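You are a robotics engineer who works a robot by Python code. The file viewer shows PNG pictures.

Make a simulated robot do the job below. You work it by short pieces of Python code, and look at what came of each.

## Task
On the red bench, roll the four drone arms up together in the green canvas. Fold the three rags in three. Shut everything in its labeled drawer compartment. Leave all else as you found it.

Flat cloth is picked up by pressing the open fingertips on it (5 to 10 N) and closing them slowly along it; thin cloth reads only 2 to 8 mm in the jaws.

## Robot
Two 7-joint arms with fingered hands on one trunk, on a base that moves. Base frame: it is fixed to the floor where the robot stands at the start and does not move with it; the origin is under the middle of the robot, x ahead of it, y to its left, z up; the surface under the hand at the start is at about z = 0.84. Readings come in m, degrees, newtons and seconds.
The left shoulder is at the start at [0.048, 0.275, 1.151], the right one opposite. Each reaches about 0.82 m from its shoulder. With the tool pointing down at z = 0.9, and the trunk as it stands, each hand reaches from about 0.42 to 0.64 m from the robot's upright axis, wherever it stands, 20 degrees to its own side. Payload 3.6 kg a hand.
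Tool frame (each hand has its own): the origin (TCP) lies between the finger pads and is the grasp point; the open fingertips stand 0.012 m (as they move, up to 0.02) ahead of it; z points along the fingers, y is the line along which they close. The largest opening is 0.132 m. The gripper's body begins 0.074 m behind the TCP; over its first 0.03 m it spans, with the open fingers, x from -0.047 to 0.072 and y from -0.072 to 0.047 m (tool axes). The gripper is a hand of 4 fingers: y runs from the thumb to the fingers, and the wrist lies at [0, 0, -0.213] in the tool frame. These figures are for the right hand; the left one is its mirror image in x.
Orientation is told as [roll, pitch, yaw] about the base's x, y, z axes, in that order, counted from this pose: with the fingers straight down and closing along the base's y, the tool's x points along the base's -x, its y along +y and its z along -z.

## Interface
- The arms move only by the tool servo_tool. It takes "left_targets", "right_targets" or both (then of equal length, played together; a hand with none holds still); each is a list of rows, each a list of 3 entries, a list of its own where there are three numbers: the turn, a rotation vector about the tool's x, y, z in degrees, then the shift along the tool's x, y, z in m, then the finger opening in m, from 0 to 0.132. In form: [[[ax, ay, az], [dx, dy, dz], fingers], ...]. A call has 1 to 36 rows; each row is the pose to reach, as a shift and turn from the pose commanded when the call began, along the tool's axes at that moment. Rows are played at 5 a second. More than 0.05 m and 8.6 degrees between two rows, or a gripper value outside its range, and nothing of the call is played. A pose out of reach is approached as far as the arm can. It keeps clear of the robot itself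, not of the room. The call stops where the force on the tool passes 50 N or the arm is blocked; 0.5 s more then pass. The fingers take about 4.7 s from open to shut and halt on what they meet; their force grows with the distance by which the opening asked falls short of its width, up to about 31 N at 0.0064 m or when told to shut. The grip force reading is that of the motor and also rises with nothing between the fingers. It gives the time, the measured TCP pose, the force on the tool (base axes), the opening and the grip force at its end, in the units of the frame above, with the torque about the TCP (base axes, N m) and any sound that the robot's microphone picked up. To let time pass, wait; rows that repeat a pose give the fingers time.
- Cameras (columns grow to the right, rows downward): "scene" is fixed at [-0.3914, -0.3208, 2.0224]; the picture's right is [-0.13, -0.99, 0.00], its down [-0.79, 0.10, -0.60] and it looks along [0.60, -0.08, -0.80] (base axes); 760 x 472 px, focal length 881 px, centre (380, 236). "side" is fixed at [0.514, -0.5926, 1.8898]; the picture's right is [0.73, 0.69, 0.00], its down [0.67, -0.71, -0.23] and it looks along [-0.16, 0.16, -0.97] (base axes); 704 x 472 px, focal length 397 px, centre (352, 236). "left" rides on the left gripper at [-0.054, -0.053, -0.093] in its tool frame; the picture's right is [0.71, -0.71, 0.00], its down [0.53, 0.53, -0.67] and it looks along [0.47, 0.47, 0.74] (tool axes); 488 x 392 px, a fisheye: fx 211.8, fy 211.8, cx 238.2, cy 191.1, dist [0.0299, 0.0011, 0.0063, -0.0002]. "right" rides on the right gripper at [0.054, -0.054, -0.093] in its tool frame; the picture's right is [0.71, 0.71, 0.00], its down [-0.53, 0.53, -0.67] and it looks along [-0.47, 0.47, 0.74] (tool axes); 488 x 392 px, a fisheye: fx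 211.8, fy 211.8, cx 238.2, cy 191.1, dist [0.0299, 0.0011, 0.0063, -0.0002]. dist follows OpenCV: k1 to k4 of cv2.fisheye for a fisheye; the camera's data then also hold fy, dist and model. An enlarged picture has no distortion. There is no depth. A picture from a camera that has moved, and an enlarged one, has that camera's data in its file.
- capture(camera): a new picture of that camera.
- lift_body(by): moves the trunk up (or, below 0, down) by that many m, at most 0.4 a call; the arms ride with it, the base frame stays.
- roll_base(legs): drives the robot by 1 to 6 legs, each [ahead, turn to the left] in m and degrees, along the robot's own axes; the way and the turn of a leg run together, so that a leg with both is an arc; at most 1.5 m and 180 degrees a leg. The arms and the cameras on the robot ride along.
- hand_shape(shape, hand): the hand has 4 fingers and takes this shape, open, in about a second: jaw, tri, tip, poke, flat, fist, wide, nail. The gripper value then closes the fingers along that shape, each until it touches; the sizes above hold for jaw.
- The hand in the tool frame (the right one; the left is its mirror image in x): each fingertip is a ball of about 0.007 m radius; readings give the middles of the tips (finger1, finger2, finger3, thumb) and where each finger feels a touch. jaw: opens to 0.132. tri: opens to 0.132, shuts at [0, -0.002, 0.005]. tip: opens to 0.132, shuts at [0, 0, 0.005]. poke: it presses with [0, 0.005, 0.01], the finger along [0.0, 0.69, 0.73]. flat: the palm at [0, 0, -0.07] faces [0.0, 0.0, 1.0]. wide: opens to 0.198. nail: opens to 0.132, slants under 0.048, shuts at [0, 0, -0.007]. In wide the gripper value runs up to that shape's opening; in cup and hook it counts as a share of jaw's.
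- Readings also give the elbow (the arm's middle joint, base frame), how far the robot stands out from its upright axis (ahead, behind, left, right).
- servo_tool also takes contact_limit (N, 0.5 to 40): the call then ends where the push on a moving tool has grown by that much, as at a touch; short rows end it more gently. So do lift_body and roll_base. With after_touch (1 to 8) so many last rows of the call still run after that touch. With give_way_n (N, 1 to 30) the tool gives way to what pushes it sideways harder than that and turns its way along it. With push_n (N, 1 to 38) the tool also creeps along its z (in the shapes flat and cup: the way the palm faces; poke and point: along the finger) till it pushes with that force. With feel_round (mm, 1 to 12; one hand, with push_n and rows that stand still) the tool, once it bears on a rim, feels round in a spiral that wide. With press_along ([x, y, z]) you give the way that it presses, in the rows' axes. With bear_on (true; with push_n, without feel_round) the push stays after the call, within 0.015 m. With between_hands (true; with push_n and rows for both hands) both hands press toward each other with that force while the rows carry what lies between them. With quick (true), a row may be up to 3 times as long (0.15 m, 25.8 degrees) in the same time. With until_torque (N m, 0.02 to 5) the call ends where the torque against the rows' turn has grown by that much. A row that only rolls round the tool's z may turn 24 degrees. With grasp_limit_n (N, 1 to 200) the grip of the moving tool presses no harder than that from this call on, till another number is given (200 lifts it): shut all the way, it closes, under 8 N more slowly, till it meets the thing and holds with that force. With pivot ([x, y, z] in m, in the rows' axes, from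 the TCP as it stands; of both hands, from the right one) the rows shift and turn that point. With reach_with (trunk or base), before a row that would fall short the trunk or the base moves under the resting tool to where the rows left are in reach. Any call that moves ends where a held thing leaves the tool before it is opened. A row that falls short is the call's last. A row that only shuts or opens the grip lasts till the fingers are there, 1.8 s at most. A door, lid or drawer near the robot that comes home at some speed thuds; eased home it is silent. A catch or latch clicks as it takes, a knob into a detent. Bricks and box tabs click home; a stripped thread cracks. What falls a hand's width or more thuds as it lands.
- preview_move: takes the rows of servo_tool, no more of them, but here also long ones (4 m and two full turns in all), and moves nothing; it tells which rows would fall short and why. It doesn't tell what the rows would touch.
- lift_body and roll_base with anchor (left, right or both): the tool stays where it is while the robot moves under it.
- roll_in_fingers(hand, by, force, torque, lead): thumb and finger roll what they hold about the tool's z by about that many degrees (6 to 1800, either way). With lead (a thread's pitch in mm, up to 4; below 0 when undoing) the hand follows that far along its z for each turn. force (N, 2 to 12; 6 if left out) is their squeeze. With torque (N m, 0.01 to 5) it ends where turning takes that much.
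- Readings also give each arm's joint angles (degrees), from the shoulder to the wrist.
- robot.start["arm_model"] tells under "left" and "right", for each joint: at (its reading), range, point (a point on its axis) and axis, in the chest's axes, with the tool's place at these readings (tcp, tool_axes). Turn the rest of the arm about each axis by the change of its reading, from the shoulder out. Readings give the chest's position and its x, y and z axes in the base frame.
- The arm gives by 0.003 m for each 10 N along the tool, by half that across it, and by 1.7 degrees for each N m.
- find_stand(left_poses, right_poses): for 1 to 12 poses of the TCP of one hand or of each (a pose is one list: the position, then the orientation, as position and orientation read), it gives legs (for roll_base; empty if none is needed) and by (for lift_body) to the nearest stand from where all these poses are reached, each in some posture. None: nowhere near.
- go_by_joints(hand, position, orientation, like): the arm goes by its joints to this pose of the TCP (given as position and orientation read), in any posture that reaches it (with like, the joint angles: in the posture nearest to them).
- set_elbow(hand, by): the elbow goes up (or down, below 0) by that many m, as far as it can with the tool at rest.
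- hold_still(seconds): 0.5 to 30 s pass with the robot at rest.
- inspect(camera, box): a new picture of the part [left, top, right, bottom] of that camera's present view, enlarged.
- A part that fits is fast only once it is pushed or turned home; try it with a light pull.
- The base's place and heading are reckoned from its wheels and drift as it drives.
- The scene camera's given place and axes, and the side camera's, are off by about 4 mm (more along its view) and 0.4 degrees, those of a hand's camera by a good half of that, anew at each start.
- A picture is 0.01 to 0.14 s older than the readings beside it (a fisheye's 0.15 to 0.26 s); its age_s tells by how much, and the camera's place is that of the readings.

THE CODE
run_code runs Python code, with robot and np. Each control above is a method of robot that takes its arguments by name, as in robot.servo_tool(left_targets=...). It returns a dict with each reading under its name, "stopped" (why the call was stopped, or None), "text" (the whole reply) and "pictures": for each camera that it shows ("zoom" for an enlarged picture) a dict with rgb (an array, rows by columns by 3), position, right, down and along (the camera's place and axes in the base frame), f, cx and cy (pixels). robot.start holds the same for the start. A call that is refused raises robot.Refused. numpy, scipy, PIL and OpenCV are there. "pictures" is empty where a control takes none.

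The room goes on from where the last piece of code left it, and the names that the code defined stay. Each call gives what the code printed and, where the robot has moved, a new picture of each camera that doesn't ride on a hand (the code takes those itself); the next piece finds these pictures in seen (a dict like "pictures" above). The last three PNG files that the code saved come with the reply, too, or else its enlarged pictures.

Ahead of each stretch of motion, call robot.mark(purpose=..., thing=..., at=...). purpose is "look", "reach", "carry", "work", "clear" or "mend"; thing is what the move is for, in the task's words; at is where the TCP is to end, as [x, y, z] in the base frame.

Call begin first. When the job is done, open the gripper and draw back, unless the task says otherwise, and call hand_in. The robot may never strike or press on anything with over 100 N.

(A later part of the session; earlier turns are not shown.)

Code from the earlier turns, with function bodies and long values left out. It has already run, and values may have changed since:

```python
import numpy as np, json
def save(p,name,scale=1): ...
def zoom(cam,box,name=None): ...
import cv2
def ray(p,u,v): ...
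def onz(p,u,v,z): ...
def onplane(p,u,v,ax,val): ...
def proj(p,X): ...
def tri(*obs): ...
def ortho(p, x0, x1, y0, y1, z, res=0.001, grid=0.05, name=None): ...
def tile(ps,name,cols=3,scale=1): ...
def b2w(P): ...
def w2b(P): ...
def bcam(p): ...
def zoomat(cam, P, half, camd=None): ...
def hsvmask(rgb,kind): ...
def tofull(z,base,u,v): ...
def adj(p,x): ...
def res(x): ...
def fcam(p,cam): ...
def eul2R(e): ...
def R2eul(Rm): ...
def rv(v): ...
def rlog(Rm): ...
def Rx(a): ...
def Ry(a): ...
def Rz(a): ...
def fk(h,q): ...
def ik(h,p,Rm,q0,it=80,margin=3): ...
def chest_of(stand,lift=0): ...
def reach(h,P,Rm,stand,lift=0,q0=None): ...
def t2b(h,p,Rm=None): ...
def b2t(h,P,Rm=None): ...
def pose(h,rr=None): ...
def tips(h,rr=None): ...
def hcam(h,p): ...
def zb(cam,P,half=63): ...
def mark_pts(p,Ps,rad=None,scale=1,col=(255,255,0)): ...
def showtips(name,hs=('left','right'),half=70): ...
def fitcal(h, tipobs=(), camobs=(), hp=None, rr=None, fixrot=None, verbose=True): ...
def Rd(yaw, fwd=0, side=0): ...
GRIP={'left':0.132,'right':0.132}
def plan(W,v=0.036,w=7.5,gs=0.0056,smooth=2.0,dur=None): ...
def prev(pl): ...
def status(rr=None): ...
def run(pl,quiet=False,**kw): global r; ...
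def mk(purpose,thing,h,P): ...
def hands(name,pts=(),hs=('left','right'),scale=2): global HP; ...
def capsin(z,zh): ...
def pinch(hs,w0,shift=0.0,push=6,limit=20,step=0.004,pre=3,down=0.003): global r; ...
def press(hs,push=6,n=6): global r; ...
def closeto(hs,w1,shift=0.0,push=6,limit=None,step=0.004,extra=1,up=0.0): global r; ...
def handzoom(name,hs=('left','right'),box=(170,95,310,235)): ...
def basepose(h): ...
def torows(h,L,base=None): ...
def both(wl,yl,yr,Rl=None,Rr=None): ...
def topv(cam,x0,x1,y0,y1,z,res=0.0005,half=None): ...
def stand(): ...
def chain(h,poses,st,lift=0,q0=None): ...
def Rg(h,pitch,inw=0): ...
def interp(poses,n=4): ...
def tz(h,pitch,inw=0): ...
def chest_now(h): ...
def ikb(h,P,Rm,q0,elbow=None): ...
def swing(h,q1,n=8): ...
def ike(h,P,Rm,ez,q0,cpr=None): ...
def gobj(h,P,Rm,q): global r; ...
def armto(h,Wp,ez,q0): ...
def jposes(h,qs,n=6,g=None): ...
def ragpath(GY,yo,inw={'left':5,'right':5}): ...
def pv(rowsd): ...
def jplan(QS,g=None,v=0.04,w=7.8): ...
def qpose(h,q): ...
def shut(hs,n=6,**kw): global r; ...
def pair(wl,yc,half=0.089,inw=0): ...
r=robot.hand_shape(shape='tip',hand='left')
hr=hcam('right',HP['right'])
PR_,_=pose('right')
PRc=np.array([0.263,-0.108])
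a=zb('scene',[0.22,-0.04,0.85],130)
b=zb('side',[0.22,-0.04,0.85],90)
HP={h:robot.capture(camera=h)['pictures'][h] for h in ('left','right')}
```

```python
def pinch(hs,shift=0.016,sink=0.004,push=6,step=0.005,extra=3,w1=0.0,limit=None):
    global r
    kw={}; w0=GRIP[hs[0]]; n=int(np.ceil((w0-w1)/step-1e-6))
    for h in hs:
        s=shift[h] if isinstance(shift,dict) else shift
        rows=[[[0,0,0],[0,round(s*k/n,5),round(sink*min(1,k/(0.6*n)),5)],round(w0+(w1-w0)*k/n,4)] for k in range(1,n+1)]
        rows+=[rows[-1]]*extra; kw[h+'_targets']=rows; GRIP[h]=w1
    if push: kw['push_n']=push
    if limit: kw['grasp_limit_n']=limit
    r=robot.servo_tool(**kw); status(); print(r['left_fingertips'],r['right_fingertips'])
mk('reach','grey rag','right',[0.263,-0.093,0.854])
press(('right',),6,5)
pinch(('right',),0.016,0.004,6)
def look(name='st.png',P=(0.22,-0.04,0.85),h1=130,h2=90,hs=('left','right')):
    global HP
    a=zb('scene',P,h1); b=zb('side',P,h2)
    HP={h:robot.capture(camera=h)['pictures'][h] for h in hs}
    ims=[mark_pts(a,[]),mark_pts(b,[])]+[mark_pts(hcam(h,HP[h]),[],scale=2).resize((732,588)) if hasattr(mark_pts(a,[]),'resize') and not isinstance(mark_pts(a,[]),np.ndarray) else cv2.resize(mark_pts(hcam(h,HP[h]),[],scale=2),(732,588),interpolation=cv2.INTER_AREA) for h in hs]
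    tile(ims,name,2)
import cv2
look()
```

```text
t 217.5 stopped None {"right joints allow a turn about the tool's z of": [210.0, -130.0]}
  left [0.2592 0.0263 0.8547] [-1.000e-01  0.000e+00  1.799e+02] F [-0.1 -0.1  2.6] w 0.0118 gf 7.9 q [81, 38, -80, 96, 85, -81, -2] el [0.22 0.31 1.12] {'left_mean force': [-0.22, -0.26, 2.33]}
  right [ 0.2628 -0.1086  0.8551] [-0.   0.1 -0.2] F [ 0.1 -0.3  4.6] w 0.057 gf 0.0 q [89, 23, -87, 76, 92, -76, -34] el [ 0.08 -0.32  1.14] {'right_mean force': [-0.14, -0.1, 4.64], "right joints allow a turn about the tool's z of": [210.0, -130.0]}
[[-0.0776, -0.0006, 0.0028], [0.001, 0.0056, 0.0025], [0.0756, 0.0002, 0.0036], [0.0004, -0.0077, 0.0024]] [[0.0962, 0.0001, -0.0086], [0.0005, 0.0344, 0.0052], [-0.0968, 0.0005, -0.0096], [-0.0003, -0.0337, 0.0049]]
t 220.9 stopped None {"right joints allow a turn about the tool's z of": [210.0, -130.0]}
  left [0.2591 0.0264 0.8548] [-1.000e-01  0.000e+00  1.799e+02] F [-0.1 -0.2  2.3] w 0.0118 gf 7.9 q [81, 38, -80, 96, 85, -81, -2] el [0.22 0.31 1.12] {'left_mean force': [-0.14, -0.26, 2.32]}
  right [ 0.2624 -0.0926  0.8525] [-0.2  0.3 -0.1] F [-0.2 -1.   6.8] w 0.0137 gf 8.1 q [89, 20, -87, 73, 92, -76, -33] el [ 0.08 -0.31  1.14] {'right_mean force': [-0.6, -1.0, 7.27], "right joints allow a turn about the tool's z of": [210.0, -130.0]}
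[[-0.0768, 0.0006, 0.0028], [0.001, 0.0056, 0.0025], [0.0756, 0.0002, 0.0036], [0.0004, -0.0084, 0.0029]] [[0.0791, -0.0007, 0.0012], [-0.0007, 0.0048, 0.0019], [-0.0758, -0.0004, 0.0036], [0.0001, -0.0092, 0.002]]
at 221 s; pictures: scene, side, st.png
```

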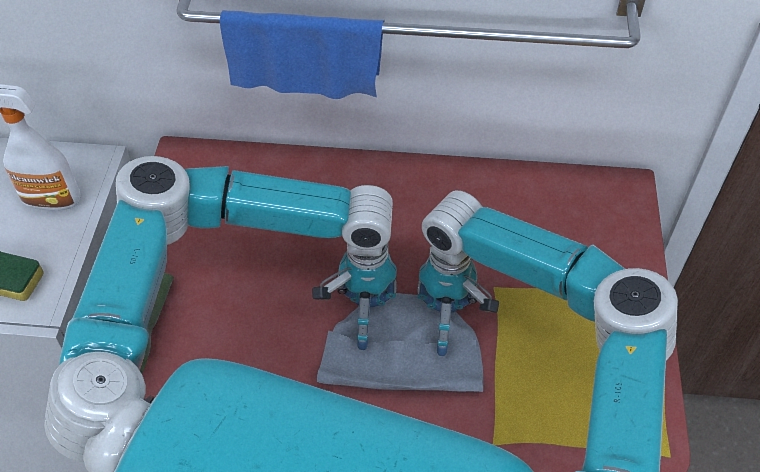

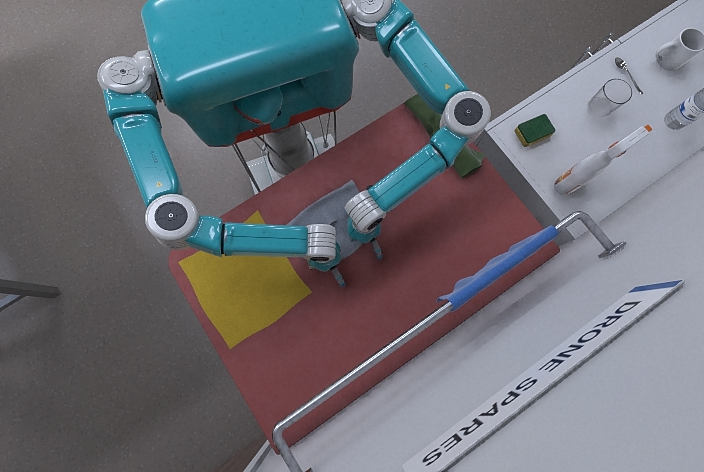

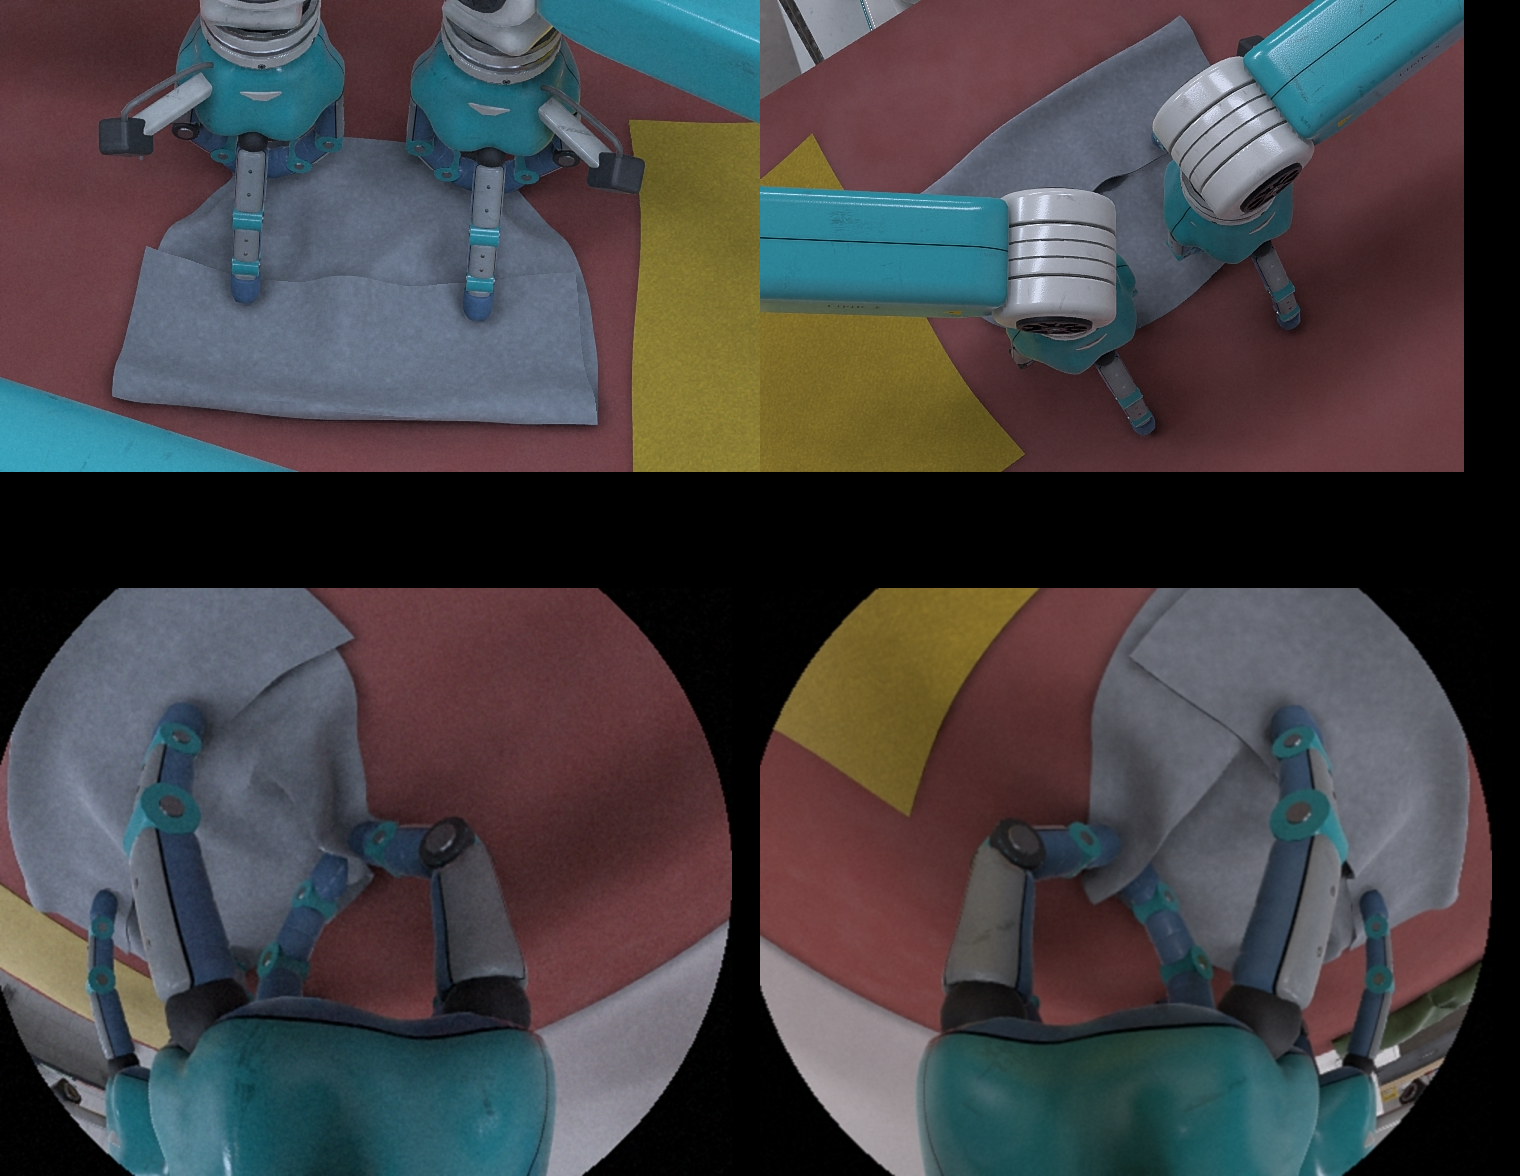

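```python
yl,yr=0.027,-0.094
W={'left':[],'right':[]}
for x,z,f in [(0.256,0.872,0),(0.238,0.897,2),(0.200,0.914,5),(0.160,0.905,8),(0.132,0.876,10)]:
    W['left'].append(([x,yl,z],Rd(180,f))); W['right'].append(([x+0.001,yr,z],Rd(0,f)))
pl=plan(W,v=0.014); o=prev(pl)
mk('work','grey rag','left',[0.132,yl,0.876])
run(pl); look(P=(0.17,-0.04,0.85))
```

```text
15 rows: every row is in reach
left fingertips at the last pose, as now bent (base frame): [[0.164, -0.365, 0.859], [0.236, -0.388, 0.873], [0.31, -0.399, 0.885], [0.24, -0.374, 0.872]]
right fingertips at the last pose, as now bent (base frame): [[0.133, -0.485, 0.852], [0.209, -0.498, 0.867], [0.282, -0.52, 0.878], [0.206, -0.511, 0.866]]
t 224.4 stopped None {"left joints allow a turn about the tool's z of": [210.0, -150.0], "right joints allow a turn about the tool's z of": [190.0, -180.0]}
  left [0.1321 0.027  0.8742] [-1.000e-01  9.800e+00 -1.799e+02] F [ 0.1 -0.4 -0.2] w 0.0118 gf 8.1 q [84, 34, -82, 125, 74, -88, 33] el [0.22 0.28 1.13] {"left joints allow a turn about the tool's z of": [210.0, -150.0]}
  right [ 0.1335 -0.0942  0.874 ] [  0.  -10.2   0.2] F [-0.1  0.2  0.1] w 0.0129 gf 7.6 q [91, 33, -90, 118, 75, -74, 3] el [ 0.07 -0.37  1.17] {"right joints allow a turn about the tool's z of": [190.0, -180.0]}
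at 224 s; pictures: scene, side, st.png
```

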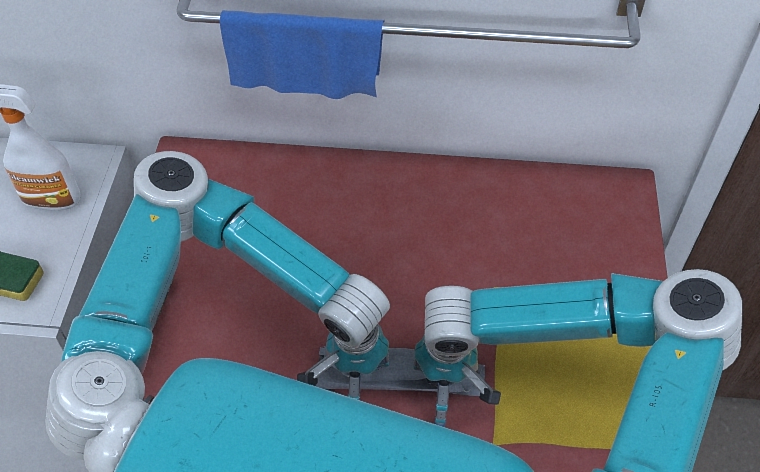

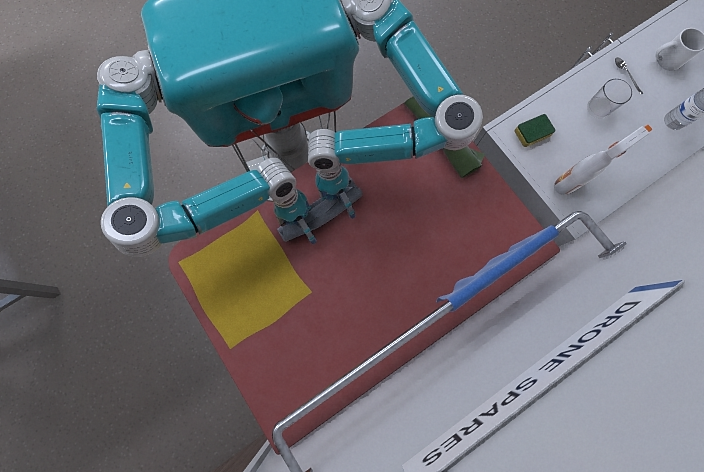

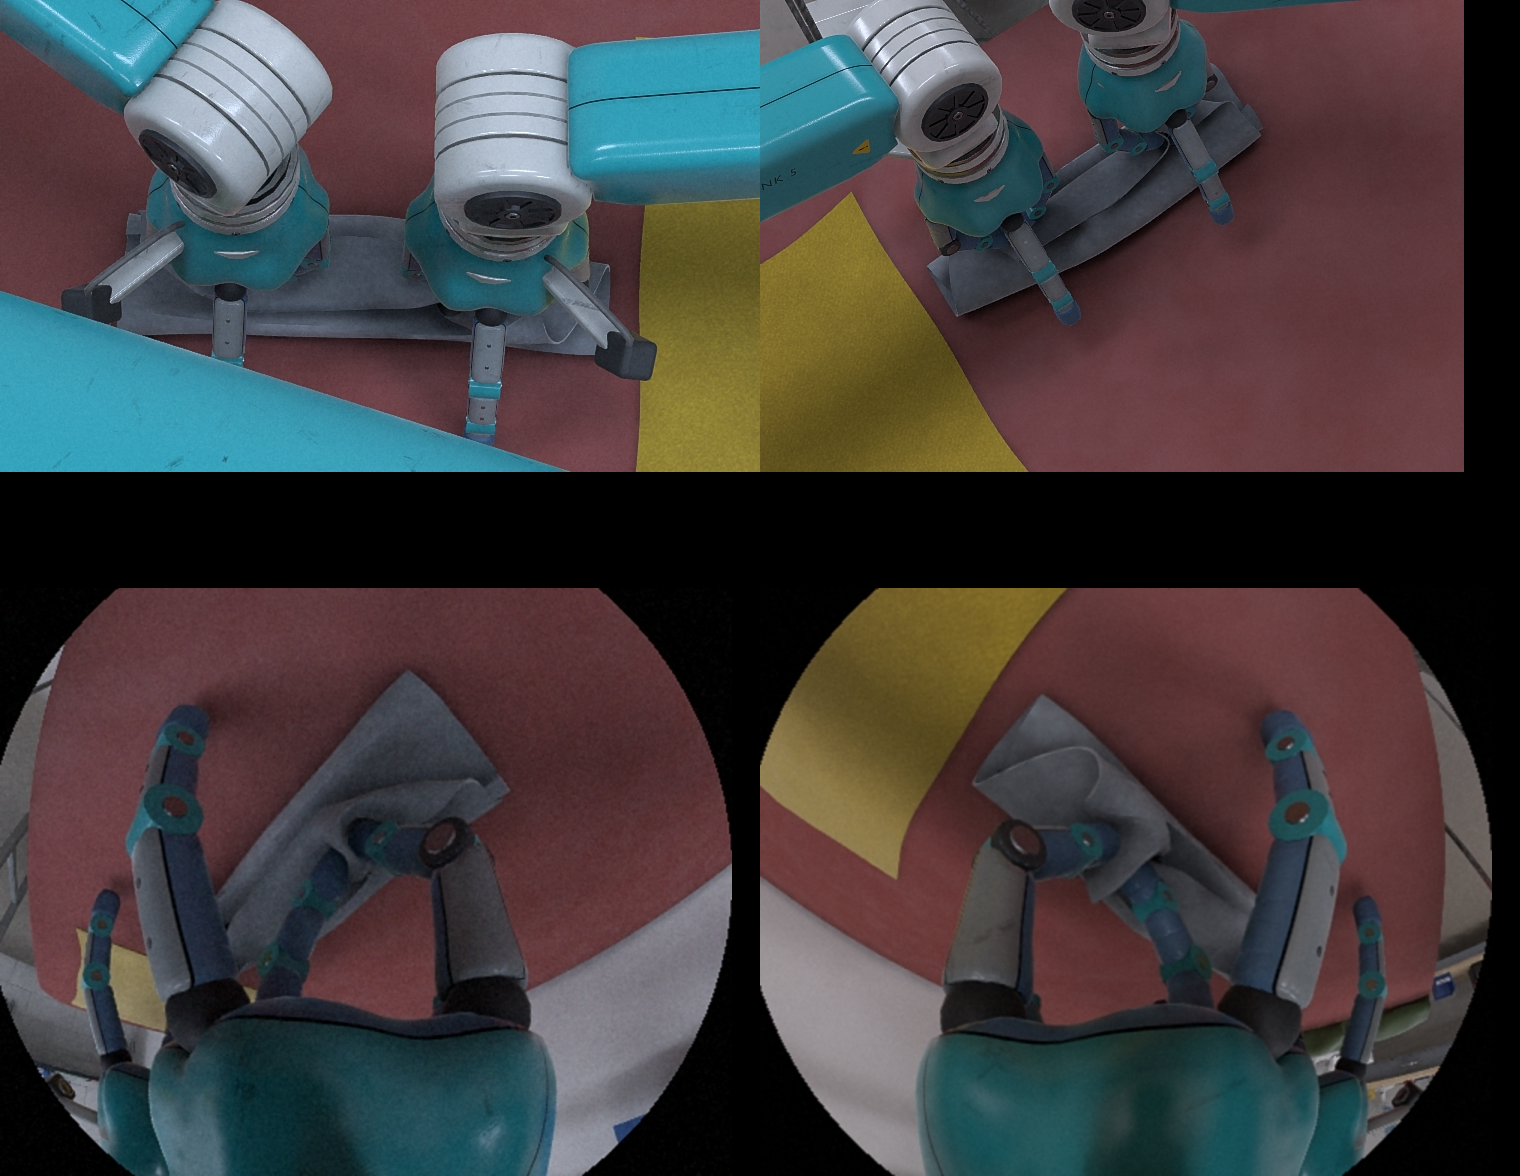

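```python
a=topv('side',0.04,0.26,-0.2,0.13,0.855); b=topv('scene',0.04,0.26,-0.2,0.13,0.855)
def hz(h,P,half=80):
    uv=proj(hcam(h,HP[h]),[P])[0]
    return robot.inspect(camera=h,box=[float(max(0,uv[0]-half)),float(max(0,uv[1]-half*0.8)),float(min(488,uv[0]+half)),float(min(392,uv[1]+half*0.8))])['pictures']['zoom']['rgb']
c=hz('left',[0.135,0.04,0.86],100); d=hz('right',[0.135,-0.11,0.86],100)
up=lambda im,s: cv2.resize(np.asarray(im),None,fx=s,fy=s,interpolation=cv2.INTER_CUBIC)
br=lambda im,g=1.5: np.clip(np.asarray(im).astype(float)*g,0,255).astype(np.uint8)
tile([br(a),br(b),br(up(c,1.5)),br(up(d,1.5))],'st.png',2)
```

```text
at 224 s; pictures: st.png
```

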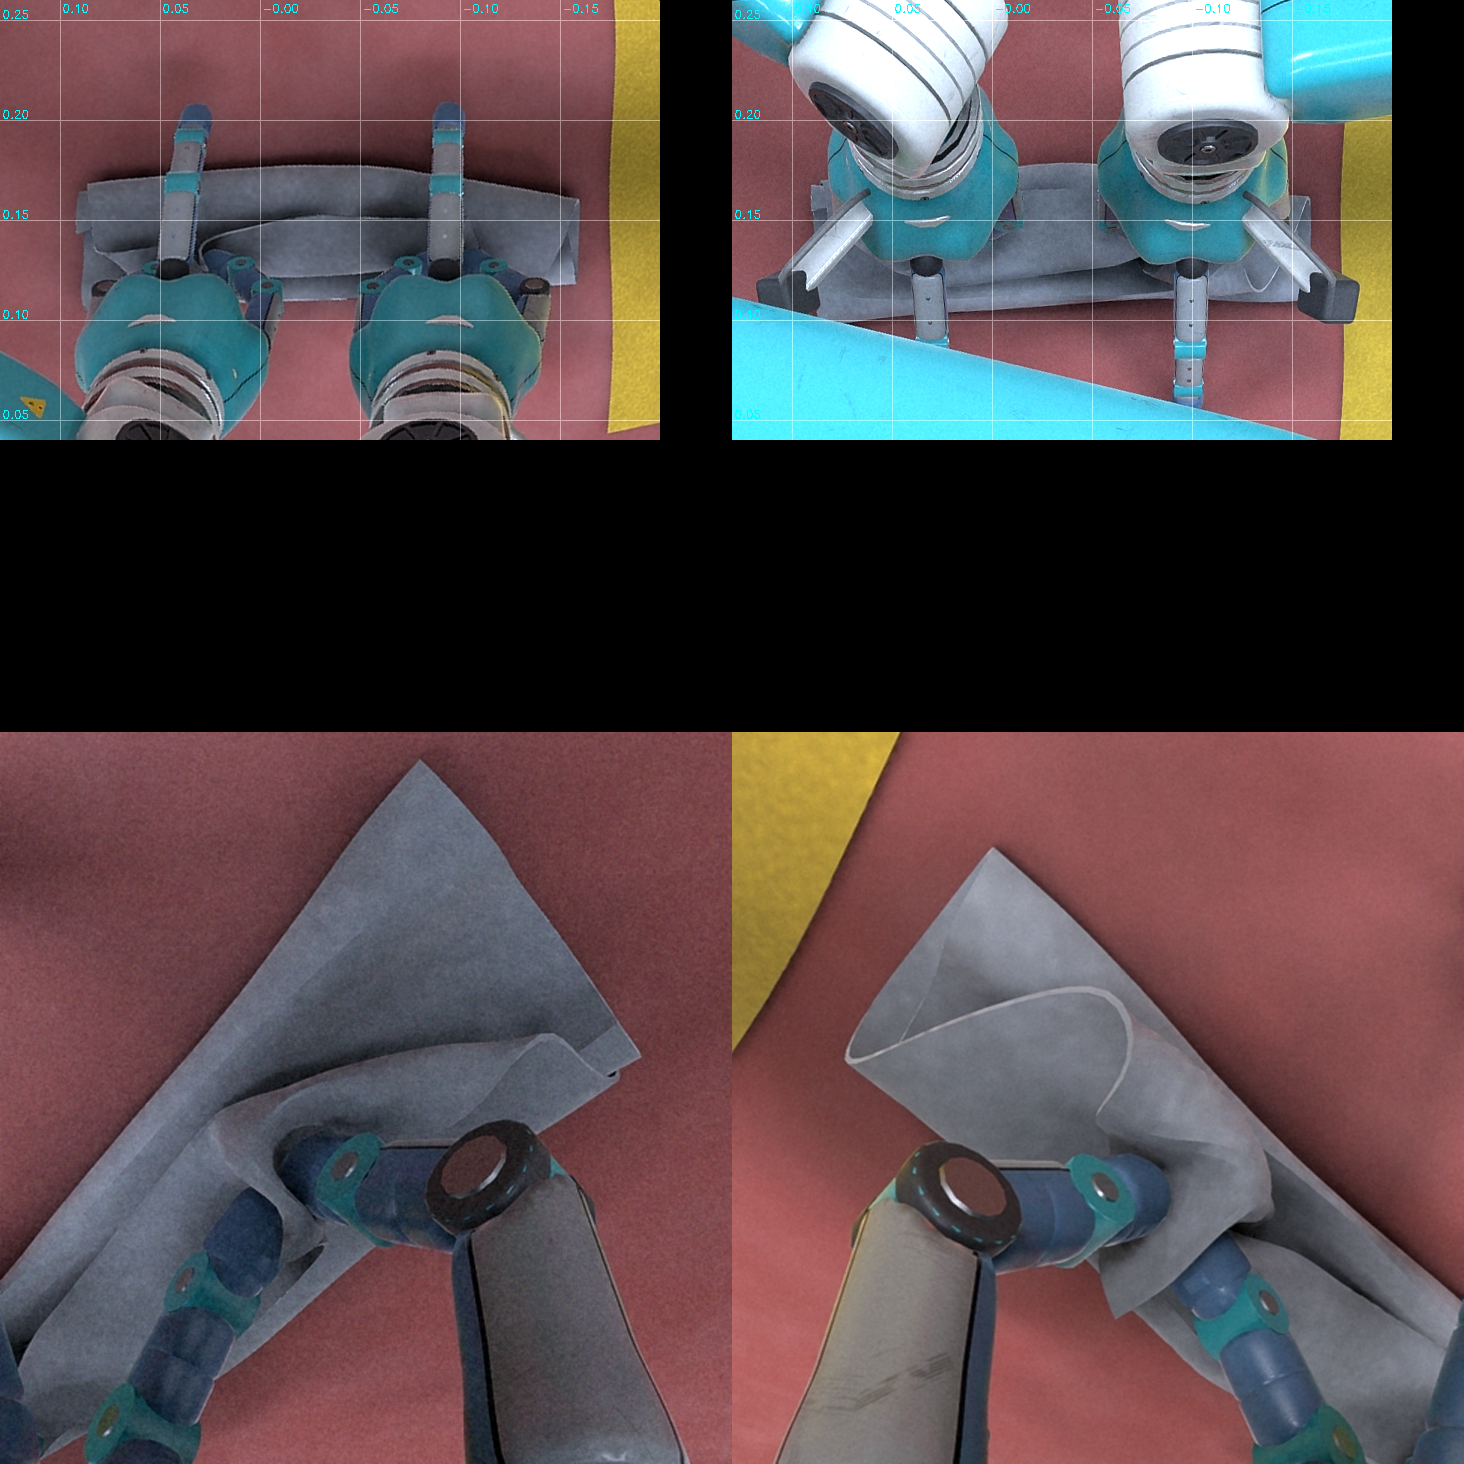

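```python
st=stand(); print(st)
for dx in (0,0.02):
  for h,y,yaws in (('left',0.066,(100,80,260)),('right',-0.138,(80,100,-80))):
    for yw in yaws:
        y0=180 if h=='left' else 0
        L=[([0.26+dx,y,0.86],Rd(y0)),([0.26+dx,y,0.87],Rd((y0+yw)/2)),([0.26+dx,y,0.855],Rd(yw)),([0.2+dx,y,0.9],Rd(yw,25)),([0.15+dx,y,0.868],Rd(yw,50))]
        print(dx,h,yw,chain(h,L,st)[2:])
```

```text
(np.float64(-0.202), np.float64(0.034), np.float64(-13.6))
0 left 100 ['[83, 45, -85, 102, 87, -76, -82] ez1.14', '[95, 43, -93, 130, 64, -84, -45] ez1.19', '[111, 10, -119, 136, 52, -95, 1] ez1.22']
0 left 80 ['[84, 45, -85, 102, 87, -76, -102] ez1.14', '[95, 43, -93, 130, 64, -84, -65] ez1.19', '[111, 10, -119, 136, 52, -95, -19] ez1.22']
0 left 260 ['[82, 45, -84, 102, 87, -77, 78] ez1.13', '[93, 43, -91, 130, 64, -86, 114] ez1.18', '[98, 16, -112, 136, 46, -107, 151] ez1.16']
0 right 80 ['[87, 28, -85, 80, 91, -77, -115] ez1.13', '[92, 42, -90, 120, 62, -72, -79] ez1.18', '[82, 36, -103, 137, 16, -92, -54] ez1.11']
0 right 100 ['[87, 28, -85, 80, 91, -77, -135] ez1.13', '[92, 42, -90, 120, 62, -71, -99] ez1.18', '[82, 36, -103, 137, 16, -92, -74] ez1.11']
0 right -80 ['[89, 28, -87, 80, 92, -76, 45] ez1.14', '[93, 42, -91, 120, 62, -71, 81] ez1.18', '[80, 37, -101, 137, 15, -92, 104] ez1.10']
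0.02 left 100 ['[83, 44, -85, 97, 88, -76, -86] ez1.14', '[94, 44, -92, 127, 64, -83, -50] ez1.19', '[107, 16, -118, 135, 48, -96, -6] ez1.21']
0.02 left 80 ['[83, 44, -85, 97, 88, -76, -106] ez1.14', '[94, 44, -92, 127, 64, -83, -70] ez1.19', '[107, 16, -118, 135, 48, -96, -26] ez1.21']
0.02 left 260 ['[82, 44, -83, 97, 87, -77, 74] ez1.13', '[92, 44, -91, 127, 64, -84, 110] ez1.18', '[96, 21, -111, 135, 42, -106, 145] ez1.16']
0.02 right 80 ['[87, 25, -85, 73, 92, -78, -119] ez1.13', '[92, 41, -89, 115, 63, -71, -83] ez1.17', '[81, 37, -101, 134, 17, -89, -57] ez1.11']
0.02 right 100 ['[87, 25, -84, 73, 91, -78, -139] ez1.13', '[92, 41, -90, 115, 63, -70, -103] ez1.18', '[82, 37, -101, 134, 17, -88, -76] ez1.11']
0.02 right -80 ['[89, 25, -86, 73, 93, -76, 41] ez1.13', '[93, 41, -90, 115, 64, -69, 78] ez1.18', '[80, 37, -100, 134, 17, -89, 102] ez1.10']
at 224 s; pictures: none, as the robot has not moved
```

```python
W={'left':[],'right':[]}
for x,z,f in [(0.150,0.898,8),(0.200,0.913,5),(0.245,0.895,2),(0.266,0.870,0),(0.270,0.856,0)]:
    W['left'].append(([x,yl,z],Rd(180,f))); W['right'].append(([x+0.001,yr,z],Rd(0,f)))
W['left'].append(([0.270,yl+0.022,0.8555],Rd(180),0.056)); W['right'].append(([0.271,yr-0.022,0.8555],Rd(0),0.056))
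pl=plan(W,v=[0.02,0.02,0.02,0.015,0.008,0.01],smooth=1.5); prev(pl)
mk('mend','grey rag','left',[0.27,yl+0.022,0.856])
run(pl)
W={'left':[([0.272,0.055,0.876],Rd(175)),([0.275,0.074,0.878],Rd(100))],'right':[([0.273,-0.122,0.876],Rd(5)),([0.275,-0.147,0.878],Rd(80))]}
pl=plan(W,v=0.015); o=prev(pl)
if 'every row is in reach' in o['text']:
    mk('reach','grey rag','left',[0.275,0.074,0.856]); run(pl)
look(P=(0.22,-0.04,0.85),h1=150,h2=100)
```

```text
23 rows: every row is in reach
left fingertips at the last pose, as now bent (base frame): [[0.303, -0.375, 0.853], [0.375, -0.398, 0.855], [0.45, -0.41, 0.854], [0.378, -0.385, 0.855]]
right fingertips at the last pose, as now bent (base frame): [[0.264, -0.538, 0.845], [0.338, -0.551, 0.848], [0.41, -0.573, 0.846], [0.335, -0.564, 0.848]]
t 229.5 stopped None {"left joints allow a turn about the tool's z of": [160.0, -190.0], "right joints allow a turn about the tool's z of": [210.0, -130.0]}
  left [0.2699 0.0488 0.8571] [  0.3   0.6 180. ] F [-0.1 -0.3  1.4] w 0.0596 gf 0.2 q [80, 42, -79, 98, 84, -81, -4] el [0.22 0.33 1.12] {"left joints allow a turn about the tool's z of": [160.0, -190.0]}
  right [ 0.2706 -0.1158  0.8561] [ 0.2 -0.2  0.1] F [0.3 0.3 1.9] w 0.0551 gf 0.1 q [89, 23, -86, 74, 92, -76, -36] el [ 0.08 -0.33  1.14] {"right joints allow a turn about the tool's z of": [210.0, -130.0]}
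14 rows: every row is in reach
left fingertips at the last pose, as now bent (base frame): [[0.393, -0.274, 0.887], [0.352, -0.367, 0.873], [0.382, -0.466, 0.888], [0.421, -0.371, 0.873]]
right fingertips at the last pose, as now bent (base frame): [[0.296, -0.675, 0.881], [0.302, -0.573, 0.867], [0.372, -0.499, 0.88], [0.365, -0.6, 0.866]]
t 233.0 stopped None {"left joints allow a turn about the tool's z of": [80.0, -260.0], "right joints allow a turn about the tool's z of": [290.0, -50.0]}
  left [0.2758 0.074  0.877 ] [ 0.  -0.3 99.9] F [ 0.2 -0.2  0.2] w 0.0555 gf 0.0 q [81, 47, -79, 100, 88, -81, -86] el [0.21 0.35 1.14] {"left joints allow a turn about the tool's z of": [80.0, -260.0]}
  right [ 0.2755 -0.1479  0.8774] [ 0.3  0.1 79.8] F [-0.2  0.1  0.3] w 0.0555 gf 0.0 q [89, 28, -84, 75, 93, -79, -119] el [ 0.07 -0.35  1.15] {"right joints allow a turn about the tool's z of": [290.0, -50.0]}
at 233 s; pictures: scene, side, st.png
```

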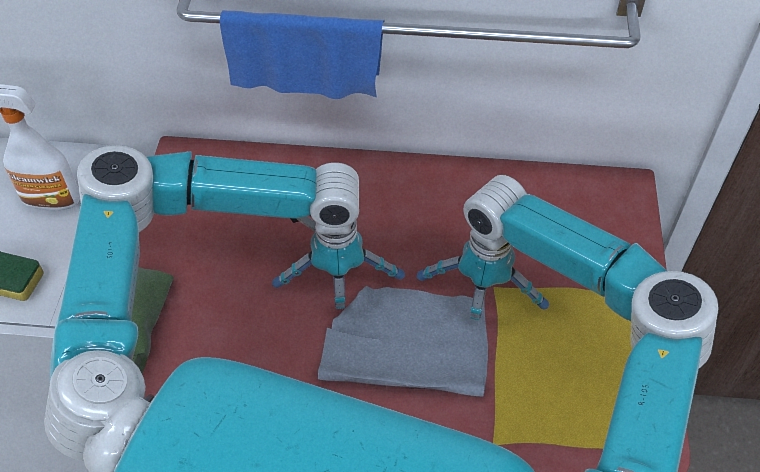

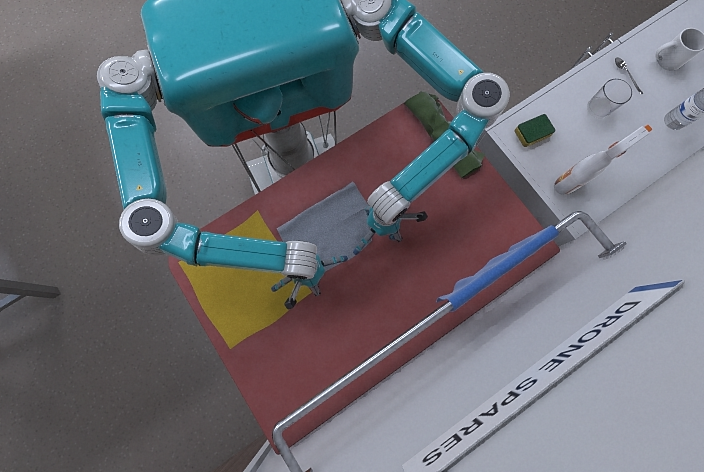

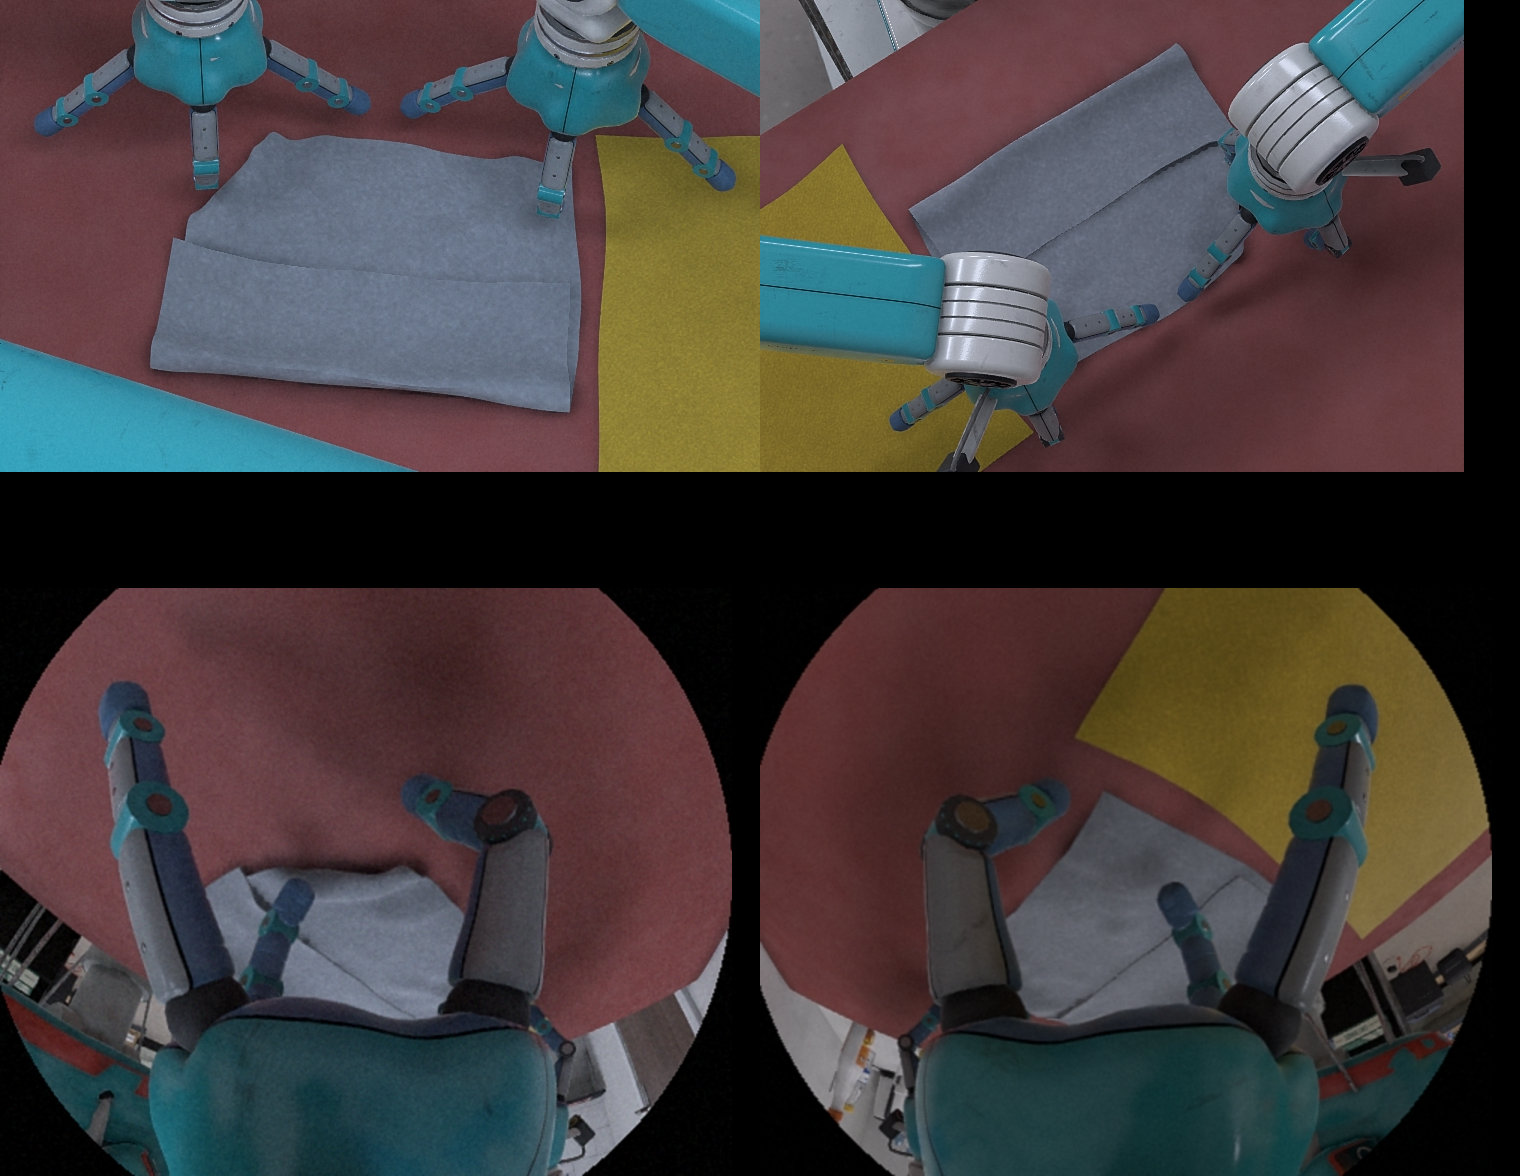

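```python
a=topv('side',0.08,0.34,-0.2,0.13,0.845); b=topv('scene',0.08,0.34,-0.2,0.13,0.845)
c=hz('left',[0.26,0.04,0.845],70); d=br(mark_pts(zb('scene',[0.25,0.04,0.845],40),[]),1.3)
tile([br(a),br(b,1.3),br(up(c,1.3)),d],'st.png',2)
```

```text
at 233 s; pictures: st.png
```

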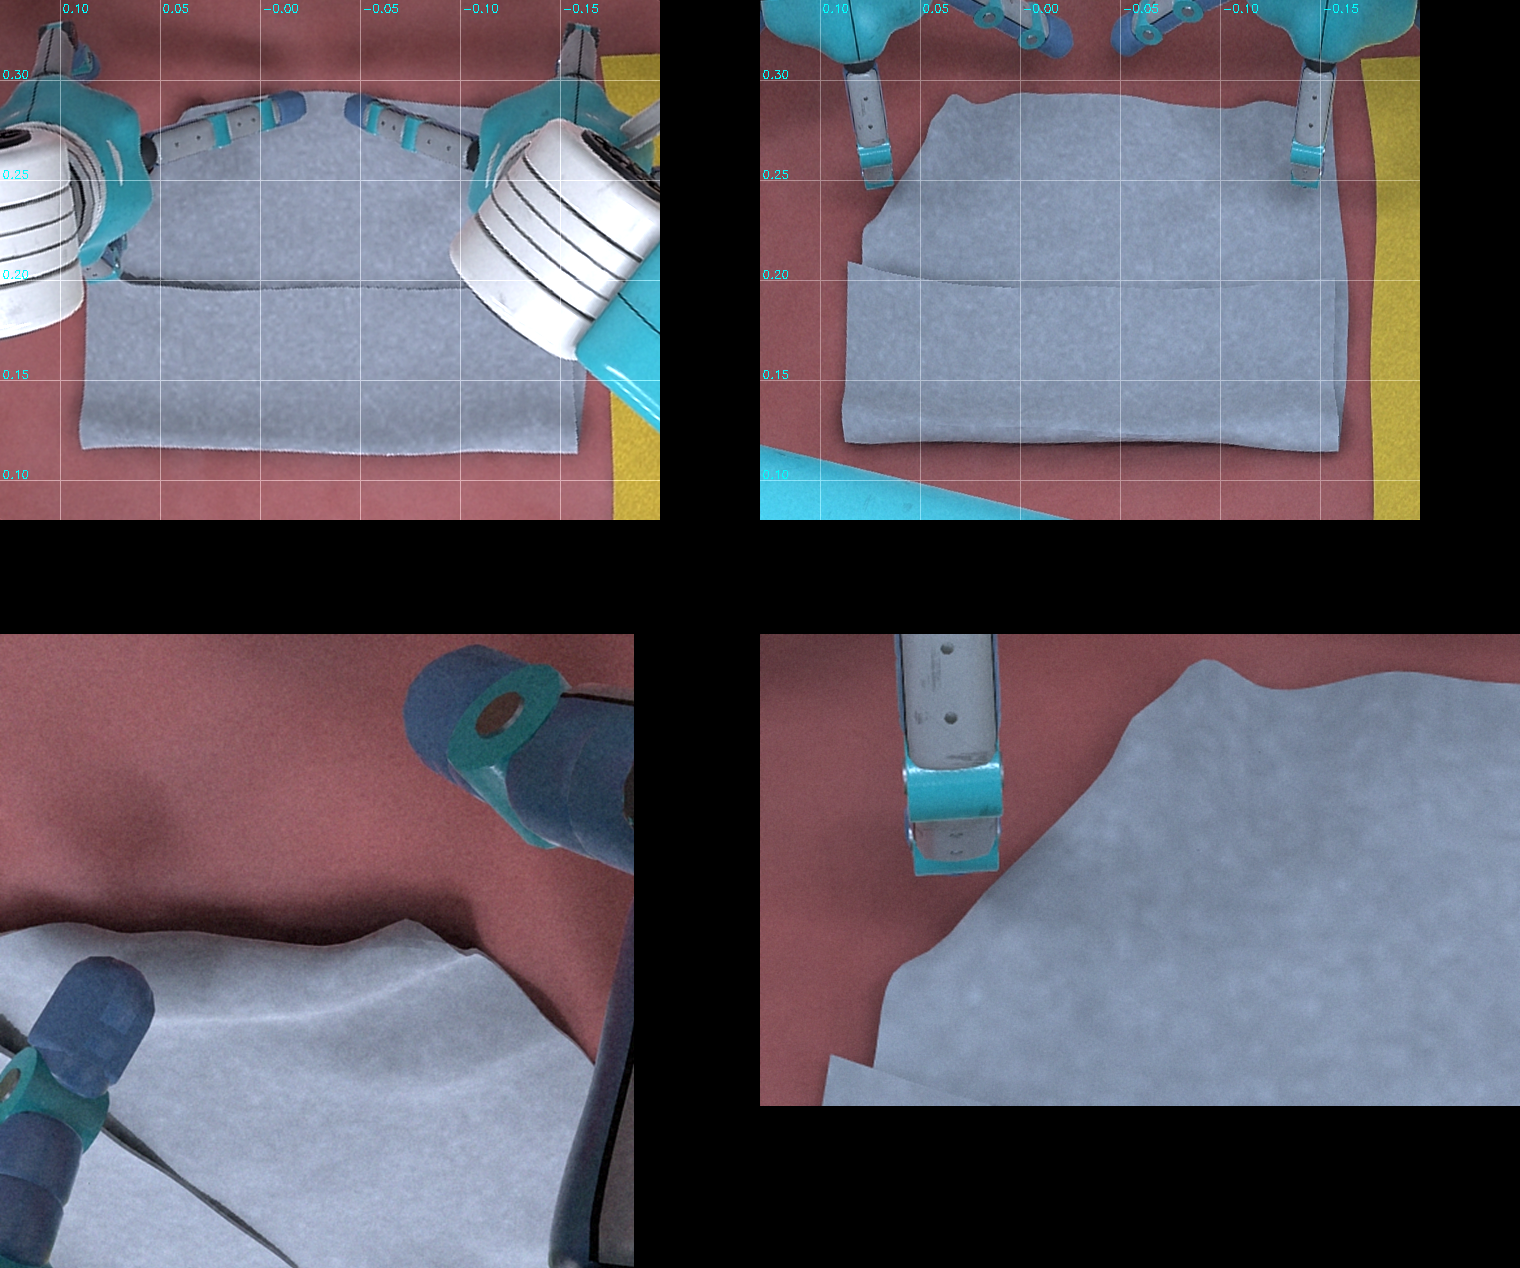

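```python
W={'left':[([0.276,0.040,0.872],Rd(116,-1),0.047),([0.275,0.038,0.858],Rd(118,-1),0.046)],'right':[([0.275,-0.143,0.872],Rd(85,-1),0.047),([0.275,-0.143,0.858],Rd(85,-1),0.046)]}
pl=plan(W,v=[0.015,0.008]); o=prev(pl)
pv({'left':[([0.25,0.03,0.89],Rd(110,10)),([0.2,0.03,0.89],Rd(100,25)),([0.16,0.03,0.872],Rd(98,42))],'right':[([0.25,-0.143,0.89],Rd(85,10)),([0.2,-0.143,0.89],Rd(85,25)),([0.16,-0.143,0.872],Rd(85,42))]})
run(pl,contact_limit=6)
press(('left','right'),6,5)
pinch(('left','right'),0.022,0.004,6)
look(P=(0.22,-0.04,0.85),h1=130,h2=100)
```

```text
7 rows: every row is in reach
left fingertips at the last pose, as now bent (base frame): [[0.354, -0.312, 0.868], [0.345, -0.413, 0.855], [0.403, -0.498, 0.869], [0.411, -0.395, 0.854]]
right fingertips at the last pose, as now bent (base frame): [[0.305, -0.673, 0.861], [0.301, -0.571, 0.848], [0.365, -0.491, 0.861], [0.367, -0.592, 0.847]]
    every row is in reach
t 235.5 stopped None {"left joints allow a turn about the tool's z of": [100.0, -240.0], "right joints allow a turn about the tool's z of": [300.0, -40.0]}
  left [0.2745 0.0371 0.8585] [  1.3  -0.3 118.1] F [ 0.1 -0.3  0.3] w 0.0477 gf 0.1 q [80, 40, -79, 94, 87, -81, -68] el [0.22 0.32 1.12] {"left joints allow a turn about the tool's z of": [100.0, -240.0]}
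  right [ 0.2753 -0.1431  0.8581] [ 0.8  0.  85.3] F [-0.1  0.1  0.1] w 0.0444 gf 0.0 q [87, 26, -85, 73, 92, -78, -125] el [ 0.08 -0.34  1.13] {"right joints allow a turn about the tool's z of": [300.0, -40.0]}
t 236.7 stopped None {"left joints allow a turn about the tool's z of": [100.0, -240.0], "right joints allow a turn about the tool's z of": [300.0, -40.0]}
  left [0.2742 0.0374 0.8566] [  1.4  -0.2 118. ] F [-0.6 -0.2  5.6] w 0.0466 gf 0.1 q [80, 40, -79, 94, 87, -80, -68] el [0.22 0.32 1.12] {'left_mean force': [-0.1, 0.1, 4.58], 'left_touch': [None, None, None, [0.0041, -0.0323, 0.0115]], "left joints allow a turn about the tool's z of": [100.0, -240.0]}
  right [ 0.2752 -0.1428  0.8549] [ 0.7 -0.  85.3] F [-0.5 -0.3  5.8] w 0.0459 gf 0.2 q [87, 26, -85, 73, 92, -77, -125] el [ 0.08 -0.34  1.13] {'right_mean force': [-0.3, 0.0, 3.55], 'right_touch': [None, None, None, [0.001, -0.0321, 0.0128]], "right joints allow a turn about the tool's z of": [300.0, -40.0]}
[[-0.0966, -0.0004, -0.0101], [-0.0005, 0.0283, 0.0046], [0.0942, 0.0002, -0.0072], [0.0005, -0.03, 0.0055]] [[0.0966, -0.0001, -0.0099], [-0.0001, 0.0289, 0.0046], [-0.094, -0.0006, -0.0087], [-0.0001, -0.03, 0.0047]]
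t 239.8 stopped None {"left joints allow a turn about the tool's z of": [100.0, -250.0], "right joints allow a turn about the tool's z of": [290.0, -50.0]}
  left [0.2565 0.0277 0.8542] [  0.9  -0.2 118.2] F [2.6 1.4 9.2] w 0.0118 gf 7.9 q [80, 38, -79, 96, 85, -81, -64] el [0.22 0.31 1.12] {'left_mean force': [2.21, 0.69, 7.91], 'left_touch': [None, None, None, [0.0015, -0.0089, 0.0102]], "left joints allow a turn about the tool's z of": [100.0, -250.0]}
  right [ 0.2537 -0.1404  0.8523] [ 0.5  0.1 85.3] F [ 0.8 -0.6  7.6] w 0.0126 gf 7.9 q [86, 28, -85, 80, 90, -77, -120] el [ 0.07 -0.35  1.13] {'right_mean force': [0.99, -0.58, 6.78], 'right_touch': [None, None, None, [0.0013, -0.0078, 0.0097]], "right joints allow a turn about the tool's z of": [290.0, -50.0]}
[[-0.0743, -0.0001, 0.0046], [-0.0004, 0.0053, 0.0011], [0.0851, 0.0005, 0.0003], [0.0001, -0.0091, 0.0031]] [[0.0779, -0.0008, 0.0024], [-0.0007, 0.0053, 0.0014], [-0.0774, 0.0003, 0.0031], [0.0004, -0.007, 0.0025]]
at 240 s; pictures: scene, side, st.png
```

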